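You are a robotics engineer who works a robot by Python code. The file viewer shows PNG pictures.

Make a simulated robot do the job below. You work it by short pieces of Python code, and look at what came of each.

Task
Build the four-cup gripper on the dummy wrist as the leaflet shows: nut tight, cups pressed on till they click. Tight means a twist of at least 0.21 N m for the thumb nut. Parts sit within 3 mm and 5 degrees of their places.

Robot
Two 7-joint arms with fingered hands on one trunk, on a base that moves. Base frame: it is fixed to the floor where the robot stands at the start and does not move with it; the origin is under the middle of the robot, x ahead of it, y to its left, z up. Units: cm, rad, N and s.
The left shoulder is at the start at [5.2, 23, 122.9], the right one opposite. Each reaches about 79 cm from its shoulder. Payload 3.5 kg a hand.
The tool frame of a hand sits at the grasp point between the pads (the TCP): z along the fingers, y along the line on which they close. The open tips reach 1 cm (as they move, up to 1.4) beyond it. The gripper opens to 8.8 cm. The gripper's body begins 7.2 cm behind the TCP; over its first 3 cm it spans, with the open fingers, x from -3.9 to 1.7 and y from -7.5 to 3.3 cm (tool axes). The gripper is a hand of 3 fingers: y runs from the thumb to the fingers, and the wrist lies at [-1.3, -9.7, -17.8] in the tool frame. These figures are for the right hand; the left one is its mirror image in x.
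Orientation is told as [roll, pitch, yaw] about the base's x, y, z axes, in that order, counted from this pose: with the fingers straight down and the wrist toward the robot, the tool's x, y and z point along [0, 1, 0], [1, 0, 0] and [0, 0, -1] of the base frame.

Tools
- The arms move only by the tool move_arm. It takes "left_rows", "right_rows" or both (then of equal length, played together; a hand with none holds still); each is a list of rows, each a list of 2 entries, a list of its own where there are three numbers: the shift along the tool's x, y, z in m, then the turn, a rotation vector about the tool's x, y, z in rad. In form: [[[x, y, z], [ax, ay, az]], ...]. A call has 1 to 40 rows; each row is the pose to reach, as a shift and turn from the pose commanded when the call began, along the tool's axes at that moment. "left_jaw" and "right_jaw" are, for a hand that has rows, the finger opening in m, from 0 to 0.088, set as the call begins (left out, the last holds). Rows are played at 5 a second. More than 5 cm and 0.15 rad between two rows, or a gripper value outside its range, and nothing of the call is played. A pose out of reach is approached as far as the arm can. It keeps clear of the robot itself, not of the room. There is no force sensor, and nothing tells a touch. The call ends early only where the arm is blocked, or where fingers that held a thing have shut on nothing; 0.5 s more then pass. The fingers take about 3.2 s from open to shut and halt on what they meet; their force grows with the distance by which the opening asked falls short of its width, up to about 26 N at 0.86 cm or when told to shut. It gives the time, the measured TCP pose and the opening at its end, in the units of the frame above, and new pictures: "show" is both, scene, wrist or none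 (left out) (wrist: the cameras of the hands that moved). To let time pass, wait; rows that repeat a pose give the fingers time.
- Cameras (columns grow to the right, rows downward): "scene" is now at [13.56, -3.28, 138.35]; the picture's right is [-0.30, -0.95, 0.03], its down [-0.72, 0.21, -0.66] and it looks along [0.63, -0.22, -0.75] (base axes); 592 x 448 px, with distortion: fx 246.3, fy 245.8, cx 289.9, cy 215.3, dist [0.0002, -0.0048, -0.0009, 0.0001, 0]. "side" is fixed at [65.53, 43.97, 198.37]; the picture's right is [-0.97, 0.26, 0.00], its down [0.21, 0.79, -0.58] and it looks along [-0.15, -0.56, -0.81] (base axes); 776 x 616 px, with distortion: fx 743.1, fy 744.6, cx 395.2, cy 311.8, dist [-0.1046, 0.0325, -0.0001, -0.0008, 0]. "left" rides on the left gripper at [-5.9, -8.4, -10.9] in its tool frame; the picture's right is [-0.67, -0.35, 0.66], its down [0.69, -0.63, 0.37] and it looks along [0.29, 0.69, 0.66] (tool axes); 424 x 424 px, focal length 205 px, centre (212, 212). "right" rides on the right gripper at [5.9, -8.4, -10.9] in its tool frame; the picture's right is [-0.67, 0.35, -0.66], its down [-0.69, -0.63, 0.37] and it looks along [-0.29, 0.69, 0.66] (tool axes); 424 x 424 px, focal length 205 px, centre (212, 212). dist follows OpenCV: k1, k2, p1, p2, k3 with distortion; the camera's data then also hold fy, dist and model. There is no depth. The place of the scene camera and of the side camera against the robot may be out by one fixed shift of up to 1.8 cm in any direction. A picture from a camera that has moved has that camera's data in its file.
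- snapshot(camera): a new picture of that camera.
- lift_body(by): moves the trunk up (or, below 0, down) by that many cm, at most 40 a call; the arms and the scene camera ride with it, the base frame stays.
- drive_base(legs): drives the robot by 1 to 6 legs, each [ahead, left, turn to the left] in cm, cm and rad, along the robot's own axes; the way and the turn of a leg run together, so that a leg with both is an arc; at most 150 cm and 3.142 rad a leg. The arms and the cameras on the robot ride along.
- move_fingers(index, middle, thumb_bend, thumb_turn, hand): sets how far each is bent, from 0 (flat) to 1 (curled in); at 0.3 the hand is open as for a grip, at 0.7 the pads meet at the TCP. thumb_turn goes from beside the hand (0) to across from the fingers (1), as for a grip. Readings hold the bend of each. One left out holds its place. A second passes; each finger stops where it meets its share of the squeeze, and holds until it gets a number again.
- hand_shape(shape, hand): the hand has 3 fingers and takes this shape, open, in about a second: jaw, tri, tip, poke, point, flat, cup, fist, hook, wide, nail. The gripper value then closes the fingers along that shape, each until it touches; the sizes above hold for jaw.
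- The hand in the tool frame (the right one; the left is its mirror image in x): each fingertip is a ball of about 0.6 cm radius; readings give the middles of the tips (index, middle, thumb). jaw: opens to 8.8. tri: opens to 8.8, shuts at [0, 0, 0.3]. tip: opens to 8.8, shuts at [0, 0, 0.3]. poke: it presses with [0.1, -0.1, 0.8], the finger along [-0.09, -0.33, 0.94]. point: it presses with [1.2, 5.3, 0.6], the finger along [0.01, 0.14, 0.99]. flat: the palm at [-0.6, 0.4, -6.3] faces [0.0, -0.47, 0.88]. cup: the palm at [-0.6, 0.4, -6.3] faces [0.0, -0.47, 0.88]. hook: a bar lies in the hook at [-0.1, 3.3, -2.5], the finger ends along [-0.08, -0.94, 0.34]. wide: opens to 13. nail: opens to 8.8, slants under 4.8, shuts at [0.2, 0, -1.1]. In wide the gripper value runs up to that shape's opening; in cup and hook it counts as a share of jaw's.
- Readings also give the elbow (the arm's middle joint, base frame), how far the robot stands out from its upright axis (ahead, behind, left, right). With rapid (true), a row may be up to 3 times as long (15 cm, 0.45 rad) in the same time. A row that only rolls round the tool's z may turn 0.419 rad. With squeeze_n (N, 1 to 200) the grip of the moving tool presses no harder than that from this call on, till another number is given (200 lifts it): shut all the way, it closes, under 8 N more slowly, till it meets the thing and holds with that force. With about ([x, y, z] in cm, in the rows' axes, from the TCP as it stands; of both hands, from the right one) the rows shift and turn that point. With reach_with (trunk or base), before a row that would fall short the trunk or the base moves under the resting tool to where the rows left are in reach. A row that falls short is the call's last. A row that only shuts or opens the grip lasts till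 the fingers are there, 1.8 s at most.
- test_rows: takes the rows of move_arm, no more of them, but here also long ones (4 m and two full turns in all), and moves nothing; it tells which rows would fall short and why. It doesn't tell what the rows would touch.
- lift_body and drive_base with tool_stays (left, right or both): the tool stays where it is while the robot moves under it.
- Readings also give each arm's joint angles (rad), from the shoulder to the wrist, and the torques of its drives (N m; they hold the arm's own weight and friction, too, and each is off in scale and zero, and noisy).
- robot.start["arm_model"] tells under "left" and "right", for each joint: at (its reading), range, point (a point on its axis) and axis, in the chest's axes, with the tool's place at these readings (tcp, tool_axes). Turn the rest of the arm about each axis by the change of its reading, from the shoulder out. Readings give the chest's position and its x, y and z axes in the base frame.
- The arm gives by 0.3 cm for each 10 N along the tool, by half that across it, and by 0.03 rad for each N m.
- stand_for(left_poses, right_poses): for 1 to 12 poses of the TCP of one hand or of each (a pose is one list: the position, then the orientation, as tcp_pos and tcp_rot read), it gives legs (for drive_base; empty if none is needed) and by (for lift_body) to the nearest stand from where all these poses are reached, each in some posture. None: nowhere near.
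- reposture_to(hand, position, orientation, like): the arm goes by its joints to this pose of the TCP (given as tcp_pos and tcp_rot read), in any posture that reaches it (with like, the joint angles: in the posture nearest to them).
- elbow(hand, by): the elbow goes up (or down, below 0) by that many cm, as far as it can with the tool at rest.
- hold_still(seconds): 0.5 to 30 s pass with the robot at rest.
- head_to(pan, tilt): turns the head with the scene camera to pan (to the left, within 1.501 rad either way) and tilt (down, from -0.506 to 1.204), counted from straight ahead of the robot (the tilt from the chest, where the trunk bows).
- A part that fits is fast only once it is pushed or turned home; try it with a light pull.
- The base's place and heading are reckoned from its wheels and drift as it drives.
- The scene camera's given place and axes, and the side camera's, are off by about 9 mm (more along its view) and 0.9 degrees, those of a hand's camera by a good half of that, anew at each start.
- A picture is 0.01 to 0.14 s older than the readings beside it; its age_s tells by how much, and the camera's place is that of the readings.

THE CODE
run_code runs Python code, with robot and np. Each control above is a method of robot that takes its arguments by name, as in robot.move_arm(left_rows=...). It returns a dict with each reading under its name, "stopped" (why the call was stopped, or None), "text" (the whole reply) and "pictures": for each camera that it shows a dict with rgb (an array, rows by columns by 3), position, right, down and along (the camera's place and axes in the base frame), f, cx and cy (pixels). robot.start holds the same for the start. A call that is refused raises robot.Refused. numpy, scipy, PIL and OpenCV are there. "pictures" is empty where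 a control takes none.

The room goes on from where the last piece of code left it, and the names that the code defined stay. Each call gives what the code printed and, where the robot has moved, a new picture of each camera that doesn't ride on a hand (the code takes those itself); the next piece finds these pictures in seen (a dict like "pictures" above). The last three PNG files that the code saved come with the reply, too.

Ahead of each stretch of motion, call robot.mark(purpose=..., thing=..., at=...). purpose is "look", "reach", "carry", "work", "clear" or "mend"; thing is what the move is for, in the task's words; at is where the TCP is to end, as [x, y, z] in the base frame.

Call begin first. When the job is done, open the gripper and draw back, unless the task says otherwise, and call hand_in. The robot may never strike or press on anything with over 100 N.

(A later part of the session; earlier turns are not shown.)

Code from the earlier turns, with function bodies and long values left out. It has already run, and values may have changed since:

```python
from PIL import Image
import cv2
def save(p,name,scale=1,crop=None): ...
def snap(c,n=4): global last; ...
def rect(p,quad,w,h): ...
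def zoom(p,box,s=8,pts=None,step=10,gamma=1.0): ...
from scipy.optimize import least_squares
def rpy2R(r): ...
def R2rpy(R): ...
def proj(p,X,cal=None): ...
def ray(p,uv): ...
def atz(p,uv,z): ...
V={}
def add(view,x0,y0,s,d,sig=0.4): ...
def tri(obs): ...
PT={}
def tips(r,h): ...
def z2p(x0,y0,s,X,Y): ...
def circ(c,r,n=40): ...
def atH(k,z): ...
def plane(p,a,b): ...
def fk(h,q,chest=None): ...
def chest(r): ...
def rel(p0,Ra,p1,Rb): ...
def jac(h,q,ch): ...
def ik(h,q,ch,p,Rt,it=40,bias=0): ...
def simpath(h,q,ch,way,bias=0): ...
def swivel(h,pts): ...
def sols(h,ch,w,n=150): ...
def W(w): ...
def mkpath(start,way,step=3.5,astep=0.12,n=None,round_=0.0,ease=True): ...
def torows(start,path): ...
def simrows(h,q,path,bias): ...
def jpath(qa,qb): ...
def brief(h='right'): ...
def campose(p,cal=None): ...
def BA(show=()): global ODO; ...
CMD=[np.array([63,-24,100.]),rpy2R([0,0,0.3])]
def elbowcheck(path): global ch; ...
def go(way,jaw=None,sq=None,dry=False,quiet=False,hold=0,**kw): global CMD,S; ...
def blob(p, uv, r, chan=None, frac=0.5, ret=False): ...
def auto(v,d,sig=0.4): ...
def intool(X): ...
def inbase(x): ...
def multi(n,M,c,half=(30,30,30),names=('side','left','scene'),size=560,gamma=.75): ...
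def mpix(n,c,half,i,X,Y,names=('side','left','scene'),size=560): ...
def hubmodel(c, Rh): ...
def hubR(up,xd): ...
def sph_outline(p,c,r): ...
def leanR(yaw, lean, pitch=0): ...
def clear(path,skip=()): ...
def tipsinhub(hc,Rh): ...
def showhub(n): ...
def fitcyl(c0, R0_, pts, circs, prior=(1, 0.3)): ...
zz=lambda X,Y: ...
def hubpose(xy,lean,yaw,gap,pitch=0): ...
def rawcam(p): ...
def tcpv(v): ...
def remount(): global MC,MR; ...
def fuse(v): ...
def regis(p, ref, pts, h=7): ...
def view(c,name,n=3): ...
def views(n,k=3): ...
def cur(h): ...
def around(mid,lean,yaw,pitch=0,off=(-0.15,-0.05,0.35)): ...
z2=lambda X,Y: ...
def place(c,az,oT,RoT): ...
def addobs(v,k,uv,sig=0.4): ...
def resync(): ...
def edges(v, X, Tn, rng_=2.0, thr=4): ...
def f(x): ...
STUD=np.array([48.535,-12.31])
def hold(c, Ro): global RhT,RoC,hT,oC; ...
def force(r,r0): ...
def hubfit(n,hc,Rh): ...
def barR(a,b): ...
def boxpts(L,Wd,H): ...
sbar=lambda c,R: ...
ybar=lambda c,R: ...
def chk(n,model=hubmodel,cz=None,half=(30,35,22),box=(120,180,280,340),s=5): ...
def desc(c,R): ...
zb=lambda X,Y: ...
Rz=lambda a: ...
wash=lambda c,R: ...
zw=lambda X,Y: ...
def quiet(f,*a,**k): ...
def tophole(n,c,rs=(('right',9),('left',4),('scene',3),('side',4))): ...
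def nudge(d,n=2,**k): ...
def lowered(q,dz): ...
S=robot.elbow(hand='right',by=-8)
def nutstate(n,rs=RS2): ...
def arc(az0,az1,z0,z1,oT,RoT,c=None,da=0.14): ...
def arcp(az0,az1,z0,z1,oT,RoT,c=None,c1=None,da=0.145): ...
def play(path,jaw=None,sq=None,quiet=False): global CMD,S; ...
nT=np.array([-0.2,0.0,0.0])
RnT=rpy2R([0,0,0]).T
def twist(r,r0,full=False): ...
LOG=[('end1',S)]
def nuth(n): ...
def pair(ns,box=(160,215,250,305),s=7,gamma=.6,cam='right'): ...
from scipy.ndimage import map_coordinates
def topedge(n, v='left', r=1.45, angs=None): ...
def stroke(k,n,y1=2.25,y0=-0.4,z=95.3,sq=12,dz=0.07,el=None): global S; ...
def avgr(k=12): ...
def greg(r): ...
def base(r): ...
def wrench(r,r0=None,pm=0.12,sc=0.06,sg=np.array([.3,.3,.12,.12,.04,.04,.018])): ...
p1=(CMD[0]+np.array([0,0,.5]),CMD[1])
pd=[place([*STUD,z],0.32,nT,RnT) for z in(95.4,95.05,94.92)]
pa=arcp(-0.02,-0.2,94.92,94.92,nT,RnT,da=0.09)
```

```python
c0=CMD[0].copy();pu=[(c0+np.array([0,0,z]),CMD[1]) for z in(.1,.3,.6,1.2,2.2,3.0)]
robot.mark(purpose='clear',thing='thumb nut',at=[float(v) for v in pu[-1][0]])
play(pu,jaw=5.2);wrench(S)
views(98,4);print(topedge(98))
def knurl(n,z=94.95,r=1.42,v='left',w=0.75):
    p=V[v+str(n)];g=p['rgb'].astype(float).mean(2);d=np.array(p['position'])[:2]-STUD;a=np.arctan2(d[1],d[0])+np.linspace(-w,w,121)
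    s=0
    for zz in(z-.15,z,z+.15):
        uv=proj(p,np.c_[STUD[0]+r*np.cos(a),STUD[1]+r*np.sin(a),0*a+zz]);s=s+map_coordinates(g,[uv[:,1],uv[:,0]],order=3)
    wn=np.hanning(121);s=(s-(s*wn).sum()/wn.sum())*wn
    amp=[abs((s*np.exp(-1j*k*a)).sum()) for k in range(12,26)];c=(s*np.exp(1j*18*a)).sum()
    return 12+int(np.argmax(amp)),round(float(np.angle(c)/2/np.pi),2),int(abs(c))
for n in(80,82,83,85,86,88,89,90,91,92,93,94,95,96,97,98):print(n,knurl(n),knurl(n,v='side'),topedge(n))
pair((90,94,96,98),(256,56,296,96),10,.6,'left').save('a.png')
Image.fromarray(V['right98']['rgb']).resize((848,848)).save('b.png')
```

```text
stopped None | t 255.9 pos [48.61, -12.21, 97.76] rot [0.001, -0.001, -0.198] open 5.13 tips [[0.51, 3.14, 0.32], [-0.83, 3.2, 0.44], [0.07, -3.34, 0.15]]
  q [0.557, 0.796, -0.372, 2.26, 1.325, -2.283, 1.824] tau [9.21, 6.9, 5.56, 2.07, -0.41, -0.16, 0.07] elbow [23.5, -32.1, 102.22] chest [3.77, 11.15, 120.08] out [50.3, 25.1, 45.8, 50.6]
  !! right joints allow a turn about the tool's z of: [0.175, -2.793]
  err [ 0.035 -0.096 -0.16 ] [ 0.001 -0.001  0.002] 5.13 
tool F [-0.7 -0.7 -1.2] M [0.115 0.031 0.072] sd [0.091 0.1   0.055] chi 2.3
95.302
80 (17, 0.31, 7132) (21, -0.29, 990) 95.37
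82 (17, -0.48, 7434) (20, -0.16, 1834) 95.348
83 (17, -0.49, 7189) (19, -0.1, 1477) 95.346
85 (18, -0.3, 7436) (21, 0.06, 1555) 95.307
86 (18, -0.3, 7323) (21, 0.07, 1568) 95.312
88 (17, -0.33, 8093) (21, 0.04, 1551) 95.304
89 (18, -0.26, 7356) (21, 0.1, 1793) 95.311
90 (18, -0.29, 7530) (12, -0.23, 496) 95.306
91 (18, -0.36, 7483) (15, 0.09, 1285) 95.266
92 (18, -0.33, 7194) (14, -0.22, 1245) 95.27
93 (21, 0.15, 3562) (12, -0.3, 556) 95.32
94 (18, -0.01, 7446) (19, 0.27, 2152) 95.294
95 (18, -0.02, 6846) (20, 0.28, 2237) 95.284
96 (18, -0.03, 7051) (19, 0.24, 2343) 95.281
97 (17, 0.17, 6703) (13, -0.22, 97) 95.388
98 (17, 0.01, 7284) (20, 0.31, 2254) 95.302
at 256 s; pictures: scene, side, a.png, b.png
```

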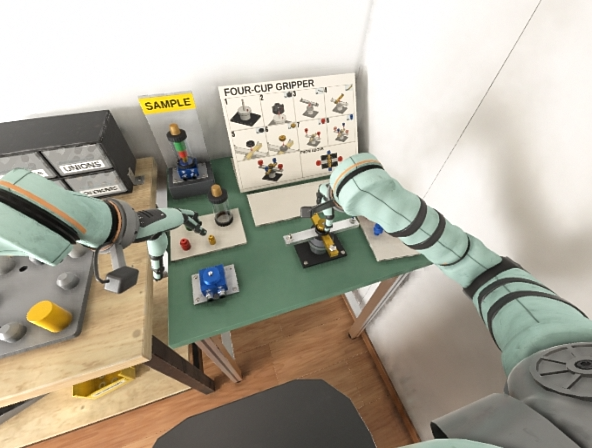

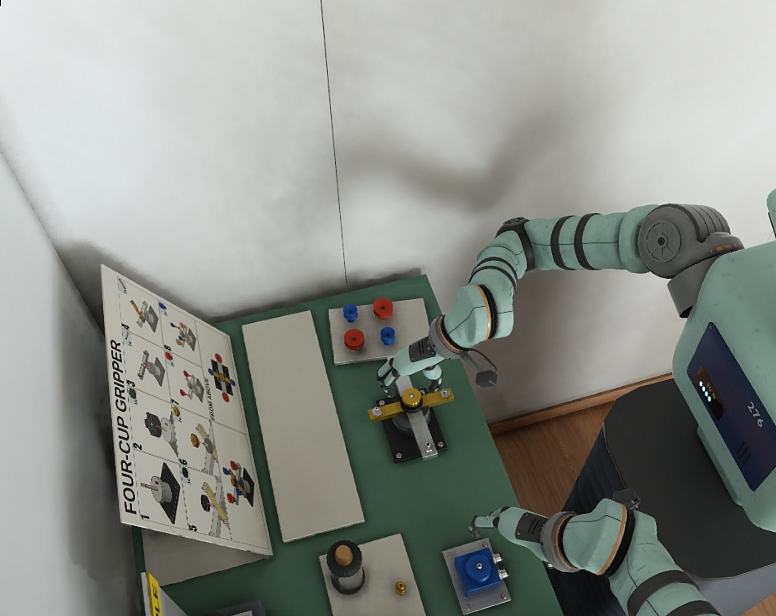

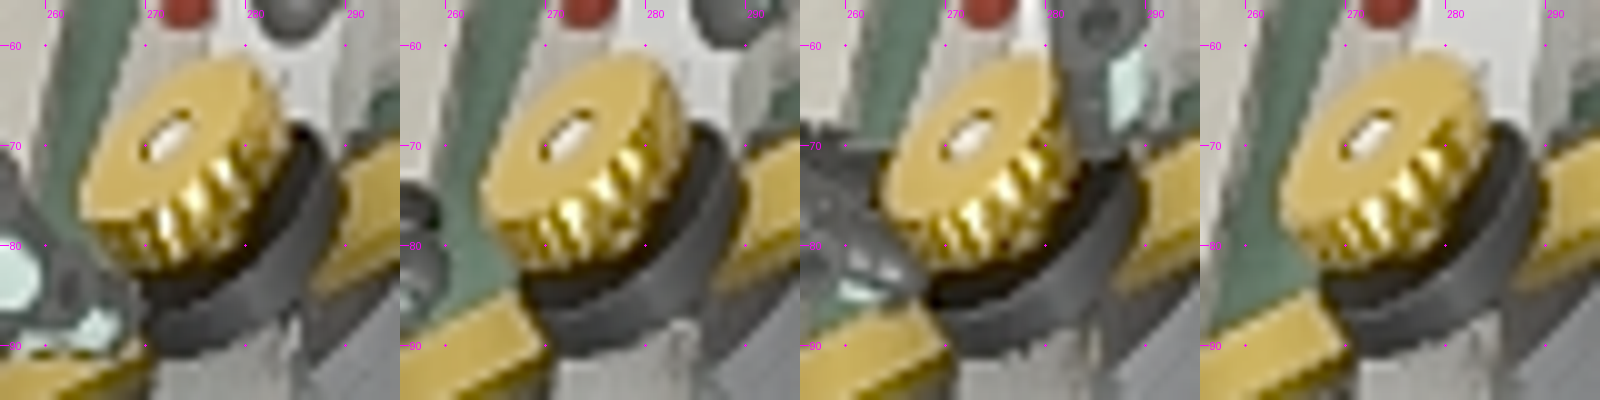

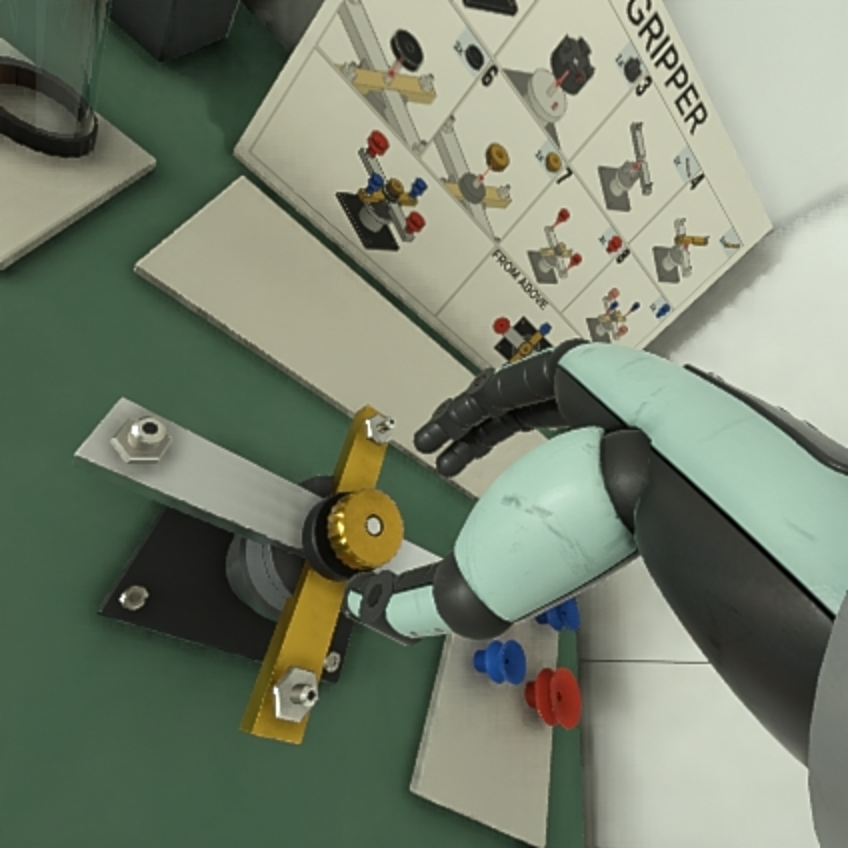

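```python
ns=(58,62,65,68,71,74,77,80,83,86,89,94,98);ang=(None,2.65,2.65,2.6,2.55,2.55,2.55,2.55,2.6,2.6,2.6,.68,.52)
pv=None
for n,a in zip(ns,ang):
    h=topedge(n);k=knurl(n,z=h-.35);k2=knurl(n,z=h-.35,v='side')
    print(n,a,h,k,k2,None if pv is None else (round((k[1]-pv[0])%1,2),round((k2[1]-pv[1])%1,2)));pv=(k[1],k2[1])
# height from the stud tip against the hole rim in the wrist pictures with the fingers open
def studrel(n):
    p=V['right%d'%n];u=proj(p,np.array([*STUD,95.3]));s=8;r=10;x0,y0=int(round(u[0]))-r,int(round(u[1]))-r
    g=cv2.resize(p['rgb'][y0:y0+2*r+1,x0:x0+2*r+1].astype(np.float32),None,fx=s,fy=s,interpolation=cv2.INTER_CUBIC);return g
ims=[studrel(n) for n in(77,80,83,86,88,89,92,96)]
Image.fromarray(np.clip(np.concatenate(ims,1),0,255).astype(np.uint8)).resize((1680,210)).save('a.png')
pair((80,83,86,89),(175,230,230,285),7.5).save('b.png')
```

```text
58 None 95.701 (18, -0.09, 8130) (21, 0.21, 1181) None
62 2.65 95.656 (18, -0.04, 7542) (20, 0.33, 1379) (0.05, 0.12)
65 2.65 95.611 (17, 0.06, 7052) (21, 0.43, 1508) (0.1, 0.1)
68 2.6 95.551 (17, 0.29, 7378) (20, -0.31, 1752) (0.23, 0.26)
71 2.55 95.513 (18, -0.36, 7489) (20, -0.01, 1648) (0.35, 0.3)
74 2.55 95.462 (18, 0.5, 7583) (20, -0.2, 1897) (0.86, 0.81)
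77 2.55 95.411 (18, 0.07, 7251) (22, 0.4, 1225) (0.57, 0.6)
80 2.55 95.37 (18, 0.32, 7799) (21, -0.31, 1100) (0.25, 0.29)
83 2.6 95.346 (17, -0.49, 7234) (20, -0.11, 1527) (0.19, 0.2)
86 2.6 95.312 (18, -0.29, 7287) (21, 0.06, 1591) (0.2, 0.17)
89 2.6 95.311 (18, -0.26, 7265) (21, 0.09, 1801) (0.03, 0.03)
94 0.68 95.294 (18, -0.01, 7447) (19, 0.27, 2144) (0.25, 0.18)
98 0.52 95.302 (17, 0.01, 7284) (20, 0.31, 2257) (0.02, 0.04)
at 256 s; pictures: a.png, b.png
```

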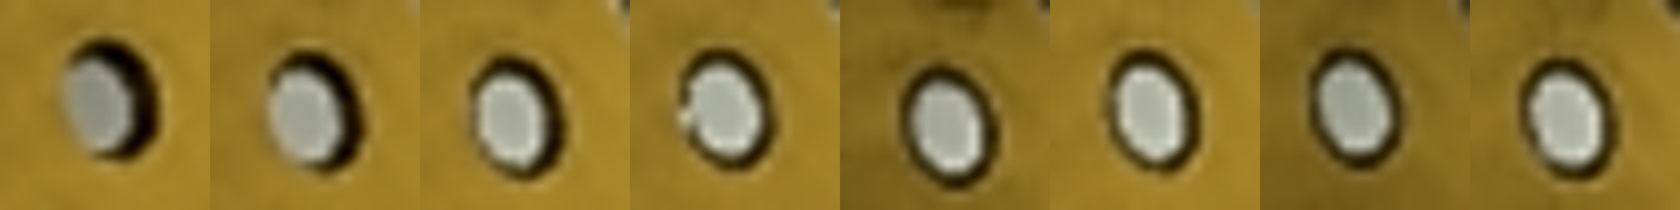

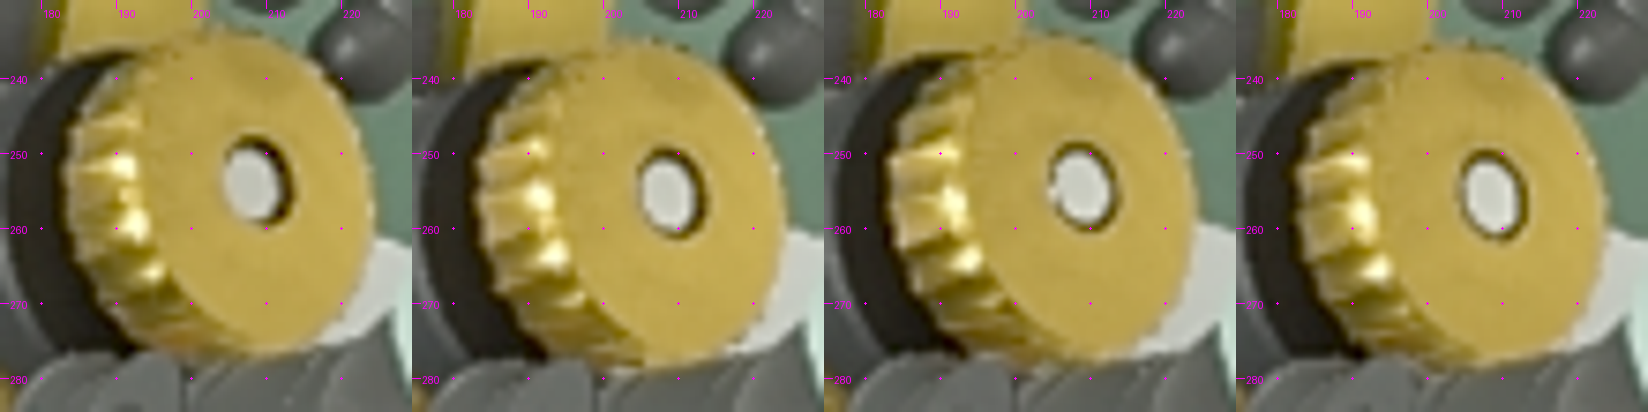

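```python
print(PT)
view('right','right98',8);view('left','left98',8)
zoom(V['right98'],(228,292,308,372),11,proj(V['right98'],np.array([PT[k] for k in('R1','R2','B1','B2')])),gamma=.7).save('a.png')
u=proj(V['left98'],np.array([PT[k] for k in('R1','R2','B1','B2')]));print(u)
zoom(V['left98'],(230,30,300,85),18,u,gamma=.7).save('b.png')
NP={'sA':np.array([48.9,-20.5,94.4]),'sB':np.array([48.15,-4.15,94.4]),'yA':np.array([54.2,-12.1,94.4]),'yB':np.array([42.9,-12.5,94.4])}
vs=['right87','right89','right90','right94','right98','left98','side98','scene98']
def grid(NP,vs,h=14,s=7):
    w=2*h*s;im=Image.new('RGB',(w*len(vs),w*len(NP)))
    for i,k in enumerate(NP):
        for j,v in enumerate(vs):
            u=proj(V[v],NP[k]);r=u.round();hh=h if v.startswith('right') else h//2
            im.paste(zoom(V[v],(r[0]-hh,r[1]-hh,r[0]+hh,r[1]+hh),w/(2*hh),[u],step=5),(j*w,i*w))
    return im
grid(NP,vs).save('c.png')
```

```text
{'B1': array([ 48.189, -29.038,  88.25 ]), 'B2': array([ 53.457, -35.67 ,  88.251]), 'R1': array([ 54.141, -29.718,  88.223]), 'R2': array([ 47.53 , -35.018,  88.217]), 'fl': array([ 48.451, -12.176,  89.853]), 'hub': array([ 66.275, -31.058,  87.638]), 'hubr': array([ 67.239, -32.718,  87.637]), 'nut': array([ 42.697, -31.514,  87.365]), 'pin': array([ 48.635, -14.203,  90.17 ]), 's1': array([ 52.299, -17.283,  86.007]), 's2': array([ 45.078, -17.489,  86.005]), 's3': array([44.783, -7.291, 86.006]), 's4': array([52.005, -7.087, 86.013]), 'sA': array([ 62.68 , -20.097,  88.382]), 'sB': array([62.461, -3.679, 88.386]), 'sh': array([ 62.573, -11.901,  86.434]), 't1a': array([ 73.294, -39.656,  85.689]), 't1b': array([ 60.404, -39.8  ,  85.695]), 't1c': array([59.974,  2.053, 85.681]), 't1d': array([72.846,  2.211, 85.689]), 't2a': array([ 58.422, -27.207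,  85.676]), 't2b': array([ 57.01 , -39.106,  85.691]), 't2c': array([ 39.29 , -37.044,  85.689]), 't2d': array([ 40.469, -25.179,  85.675]), 'tip': array([ 48.568, -12.316,  95.217]), 'wa': array([ 66.529, -11.294,  86.75 ]), 'yA': array([ 70.611, -24.902,  88.304]), 'yB': array([ 70.188, -13.568,  88.308]), 'yh': array([ 70.367, -19.236,  87.04 ]), 'h15': array([ 65.251, -28.039,  88.392]), 'h16': array([ 48.764, -12.508,  98.284]), 'hr16': array([ 48.774, -14.41 ,  98.196])}
[[277.226  47.656]
 [312.204   9.205]
 [305.053  32.333]
 [284.331  26.152]]
at 256 s; pictures: a.png, b.png, c.png
```

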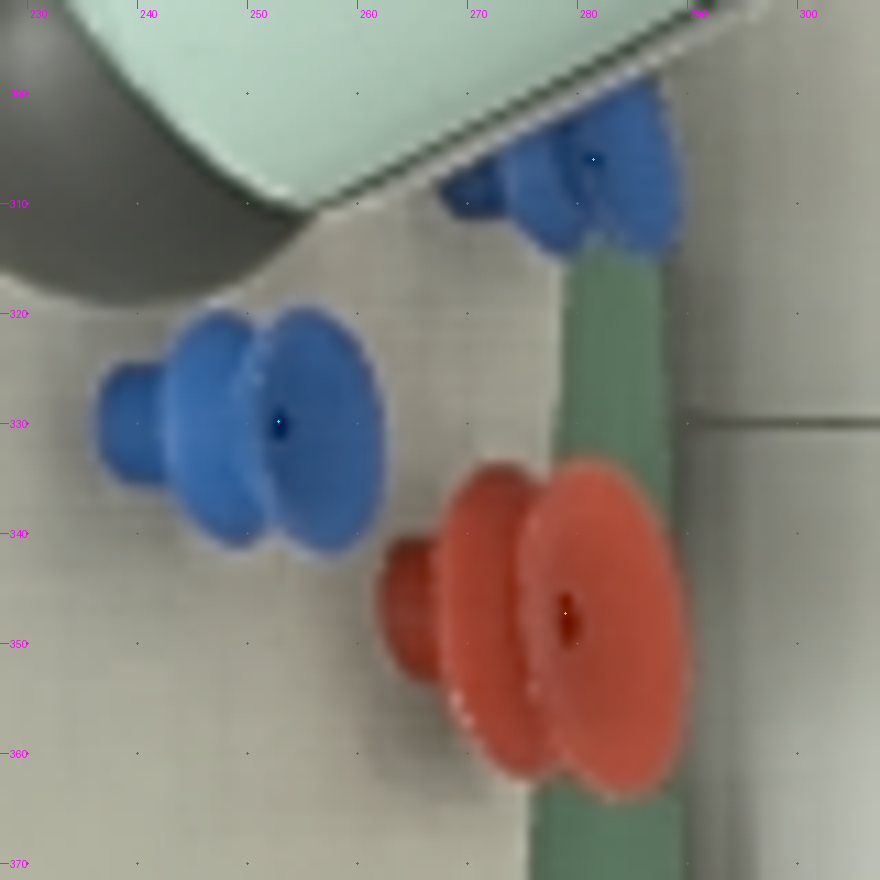

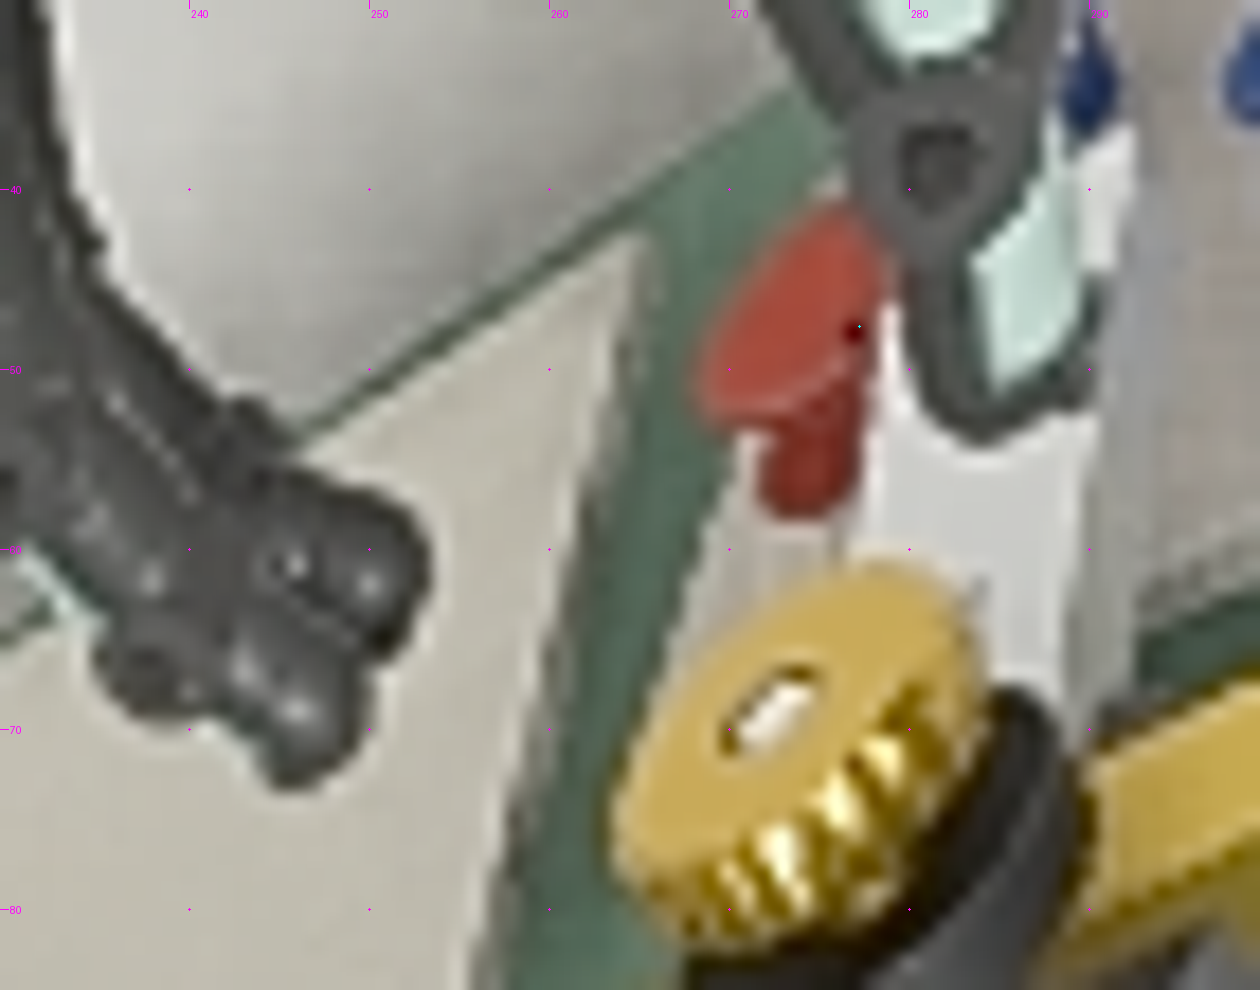

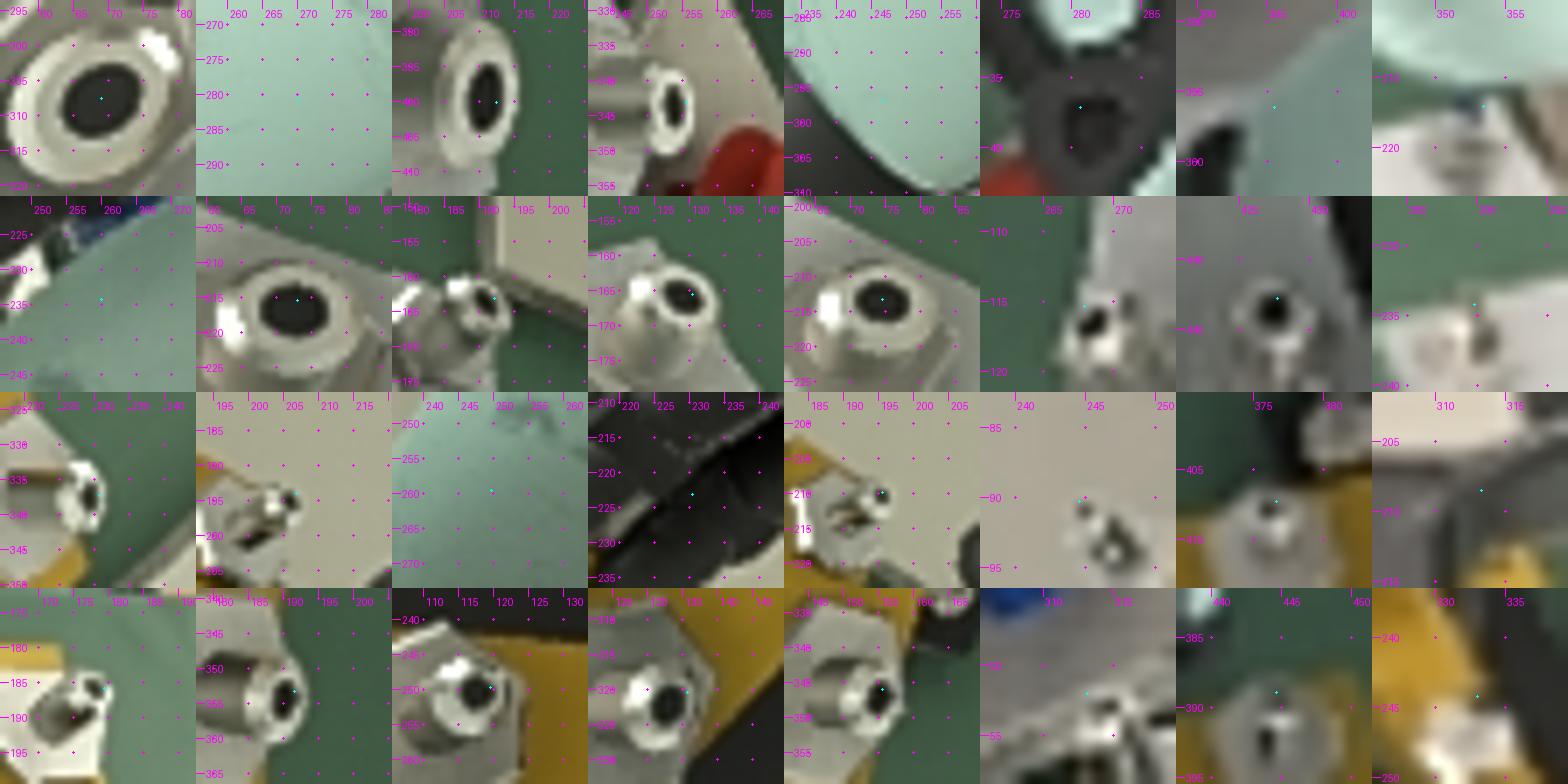

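```python
def yawof(v): return R2rpy(V[v]['tcp'][1])[2]
rv=['right%d'%n for n in range(56,99) if 'right%d'%n in V and n not in(93,97)]
vis={'sA':lambda y:y>0.25,'sB':lambda y:y<1.1,'yA':lambda y:y>2 or y<-0.1,'yB':lambda y:True}
stat={'sA':['side59'],'sB':['side98','side94','side89','left98','left94','left89'],'yA':['side98','side94','side89','left98','left89'],'yB':[]}
for k in NP:
    o=[]
    c=NP[k]-[0,0,.1]
    for v in [v for v in rv if vis[k](yawof(v))]+stat[k]:
        p=V[v];C=campose(p,None)[0];sc=p['f']/np.linalg.norm(c-C);r=max(int(round(sc*(0.4 if k[0]=='s' else .25))),2)
        try:
            u=blob(p,proj(p,c),r)
            if np.linalg.norm(u-proj(p,c))<2.5:o.append((v,u))
        except Exception as e: pass
    s=least_squares(lambda x:np.concatenate([proj(V[v],x)-u for v,u in o]),c,loss='soft_l1',f_scale=.5);NP[k]=s.x
    print(k,s.x,len(o),'rms',s.fun.std(),[(v[:1]+v[-2:],*np.round(e,1).tolist()) for (v,u),e in zip(o,s.fun.reshape(-1,2))][-12:])
print((NP['sA']+NP['sB'])/2,(NP['yA']+NP['yB'])/2,np.linalg.norm(NP['sA']-NP['sB']),np.linalg.norm(NP['yA']-NP['yB']))
PR={'R':[(0,.8),(1.15,.8),(1.75,1.65),(2.3,1.1),(3.0,1.8)],'B':[(0,.65),(1.15,.65),(1.75,1.17),(2.3,.8),(3.0,1.25)]}
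def cupm(t):
    return lambda c,R=np.eye(3):c+np.concatenate([circ([0,0,z],r,28) for z,r in PR[t]]+[[[0,0,2.53]]])@R.T
M=np.r_[cupm('R')(np.r_[PT['R2'][:2],85.7]),cupm('B')(np.r_[PT['B1'][:2],85.7])]
zoom(V['right98'],(232,312,296,370),18,proj(V['right98'],M),gamma=.7).save('a.png')
# closest earlier views of the cups
for k in('R1','R2','B1','B2'):
    L=[]
    for v,p in V.items():
        if v.startswith('right') and 'tcp' in p:
            C,R=campose(p,None);u=proj(p,PT[k]);d=PT[k]-C
            if d@R[:,2]>0 and (u>10).all() and (u<414).all():L.append((round(np.linalg.norm(d),1),v,int(np.degrees(np.arcsin(-d[2]/np.linalg.norm(d)))),u.round().tolist()))
    print(k,sorted(L)[:8])
```

```text
sA [ 48.913 -20.491  94.268] 15 rms 0.8902948708420987 [('r63', 0.9, -0.7), ('r66', -0.1, -1.1), ('r72', 0.0, 1.2), ('r75', -1.6, 0.6), ('r84', 0.1, 0.6), ('r87', -0.3, 0.0), ('r90', 0.2, -0.1), ('r91', -1.7, -0.2), ('r92', 0.8, -0.4), ('r94', 0.4, -1.0), ('r95', 0.4, -1.3), ('s59', -1.7, 1.4)]
sB [48.153 -4.128 94.203] 28 rms 0.6252993542539618 [('r91', -1.6, 0.3), ('r92', -0.0, 0.2), ('r94', 0.1, 0.8), ('r95', 0.0, 0.0), ('r96', -0.3, -0.8), ('r98', -1.0, 0.5), ('s98', 0.2, -0.2), ('s94', 0.2, -0.2), ('s89', 0.2, -0.2), ('l98', 0.0, -0.2), ('l94', -0.0, -0.1), ('l89', -0.0, -0.2)]
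yA [ 54.219 -12.093  94.239] 40 rms 0.6661352551184709 [('r84', 0.6, 0.5), ('r85', -0.9, -0.2), ('r86', 0.8, -1.1), ('r87', -0.1, -0.2), ('r88', -0.8, -1.6), ('r89', -0.2, -0.6), ('r98', -0.9, -0.0), ('s98', 0.4, 0.1), ('s94', -0.4, 1.4), ('s89', 0.5, 0.1), ('l98', 0.0, 0.1), ('l89', -1.2, -0.6)]
yB [ 42.848 -12.517  94.26 ] 32 rms 0.7418350998504789 [('r80', 0.7, -0.9), ('r81', -0.9, -0.2), ('r82', -0.6, 0.2), ('r84', 0.7, 0.3), ('r85', -1.3, -0.5), ('r86', 0.5, 0.2), ('r87', 0.0, 0.1), ('r89', 0.0, -0.3), ('r90', 0.0, 0.0), ('r91', -2.0, 0.2), ('r92', 0.5, -0.3), ('r98', -0.7, -0.4)]
[ 48.533 -12.31   94.236] [ 48.533 -12.305  94.25 ] 16.380726036978018 11.379060142207376
R1 [(np.float64(19.8), 'right13', 7, [147.0, 408.0]), (np.float64(19.9), 'right14', 9, [137.0, 404.0]), (np.float64(22.7), 'right48', 25, [260.0, 174.0]), (np.float64(23.3), 'right49', 28, [250.0, 179.0]), (np.float64(24.3), 'right3', 68, [87.0, 414.0]), (np.float64(24.3), 'right47', 32, [238.0, 187.0]), (np.float64(27.8), 'right29', 38, [316.0, 308.0]), (np.float64(27.9), 'right28', 37, [318.0, 309.0])]
R2 [(np.float64(18.4), 'right48', 31, [268.0, 251.0]), (np.float64(19.1), 'right49', 35, [255.0, 253.0]), (np.float64(20.3), 'right47', 39, [240.0, 258.0]), (np.float64(29.2), 'right29', 35, [360.0, 407.0]), (np.float64(29.3), 'right28', 35, [363.0, 409.0]), (np.float64(30.9), 'right27', 40, [335.0, 404.0]), (np.float64(31.0), 'right19', 32, [413.0, 287.0]), (np.float64(32.6), 'right26', 38, [295.0, 399.0])]
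B1 [(np.float64(17.4), 'right48', 33, [232.0, 190.0]), (np.float64(18.3), 'right49', 36, [222.0, 195.0]), (np.float64(19.4), 'right47', 41, [208.0, 204.0]), (np.float64(25.0), 'right29', 43, [309.0, 366.0]), (np.float64(25.1), 'right28', 42, [312.0, 367.0]), (np.float64(25.5), 'right21', 36, [371.0, 278.0]), (np.float64(25.7), 'right20', 36, [371.0, 278.0]), (np.float64(26.5), 'right19', 38, [363.0, 281.0])]
B2 [(np.float64(23.4), 'right48', 24, [288.0, 223.0]), (np.float64(24.0), 'right49', 27, [278.0, 226.0]), (np.float64(24.9), 'right47', 31, [263.0, 231.0]), (np.float64(25.3), 'right13', 5, [169.0, 376.0]), (np.float64(25.3), 'right14', 7, [162.0, 373.0]), (np.float64(31.6), 'right29', 32, [358.0, 342.0]), (np.float64(31.7), 'right28', 32, [360.0, 343.0]), (np.float64(32.4), 'right21', 28, [389.0, 235.0])]
at 256 s; pictures: a.png
```

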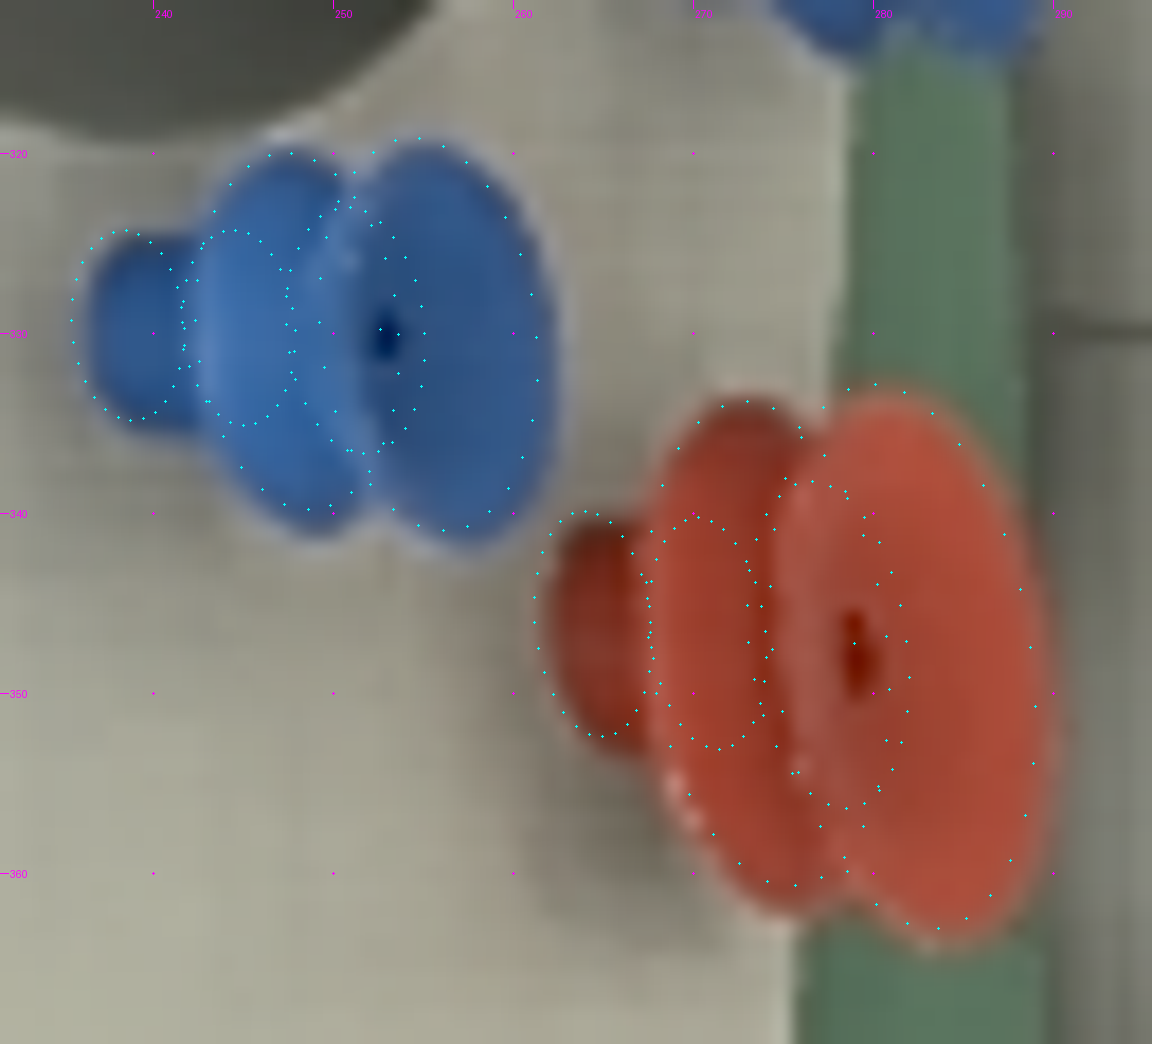

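```python
im=Image.new('RGB',(1680,1120))
for i,(k,v,h) in enumerate((('R1','right14',35),('B2','right14',24),('B2','right13',24),('R2','right48',28),('B1','right48',24),('R1','right48',24))):
    c=np.r_[PT[k][:2],85.72];r=proj(V[v],c+[0,0,1.5]).round()
    im.paste(zoom(V[v],(r[0]-h,r[1]-h,r[0]+h,r[1]+h),560/(2*h),proj(V[v],cupm(k[0])(c)),gamma=.7),(i%3*560,i//3*560))
im.save('a.png')
im=Image.new('RGB',(1680,560))
def nipm(k):
    c=NP[k];r=.45 if k[0]=='s' else .27
    return np.r_[circ(c-[0,0,.15],r,16),circ(c-[0,0,.9],r,16),circ(c-[0,0,.9],r+.55,24),circ(c-[0,0,1.2],r+.55,24),[c]]
for i,(k,v,h) in enumerate((('sA','right94',26),('yB','right89',26),('yA','right87',24))):
    r=proj(V[v],NP[k]-[0,0,.6]).round()
    im.paste(zoom(V[v],(r[0]-h,r[1]-h,r[0]+h,r[1]+h),560/(2*h),proj(V[v],nipm(k)),gamma=.8),(i*560,0))
im.save('b.png')
```

```text
at 256 s; pictures: a.png, b.png
```

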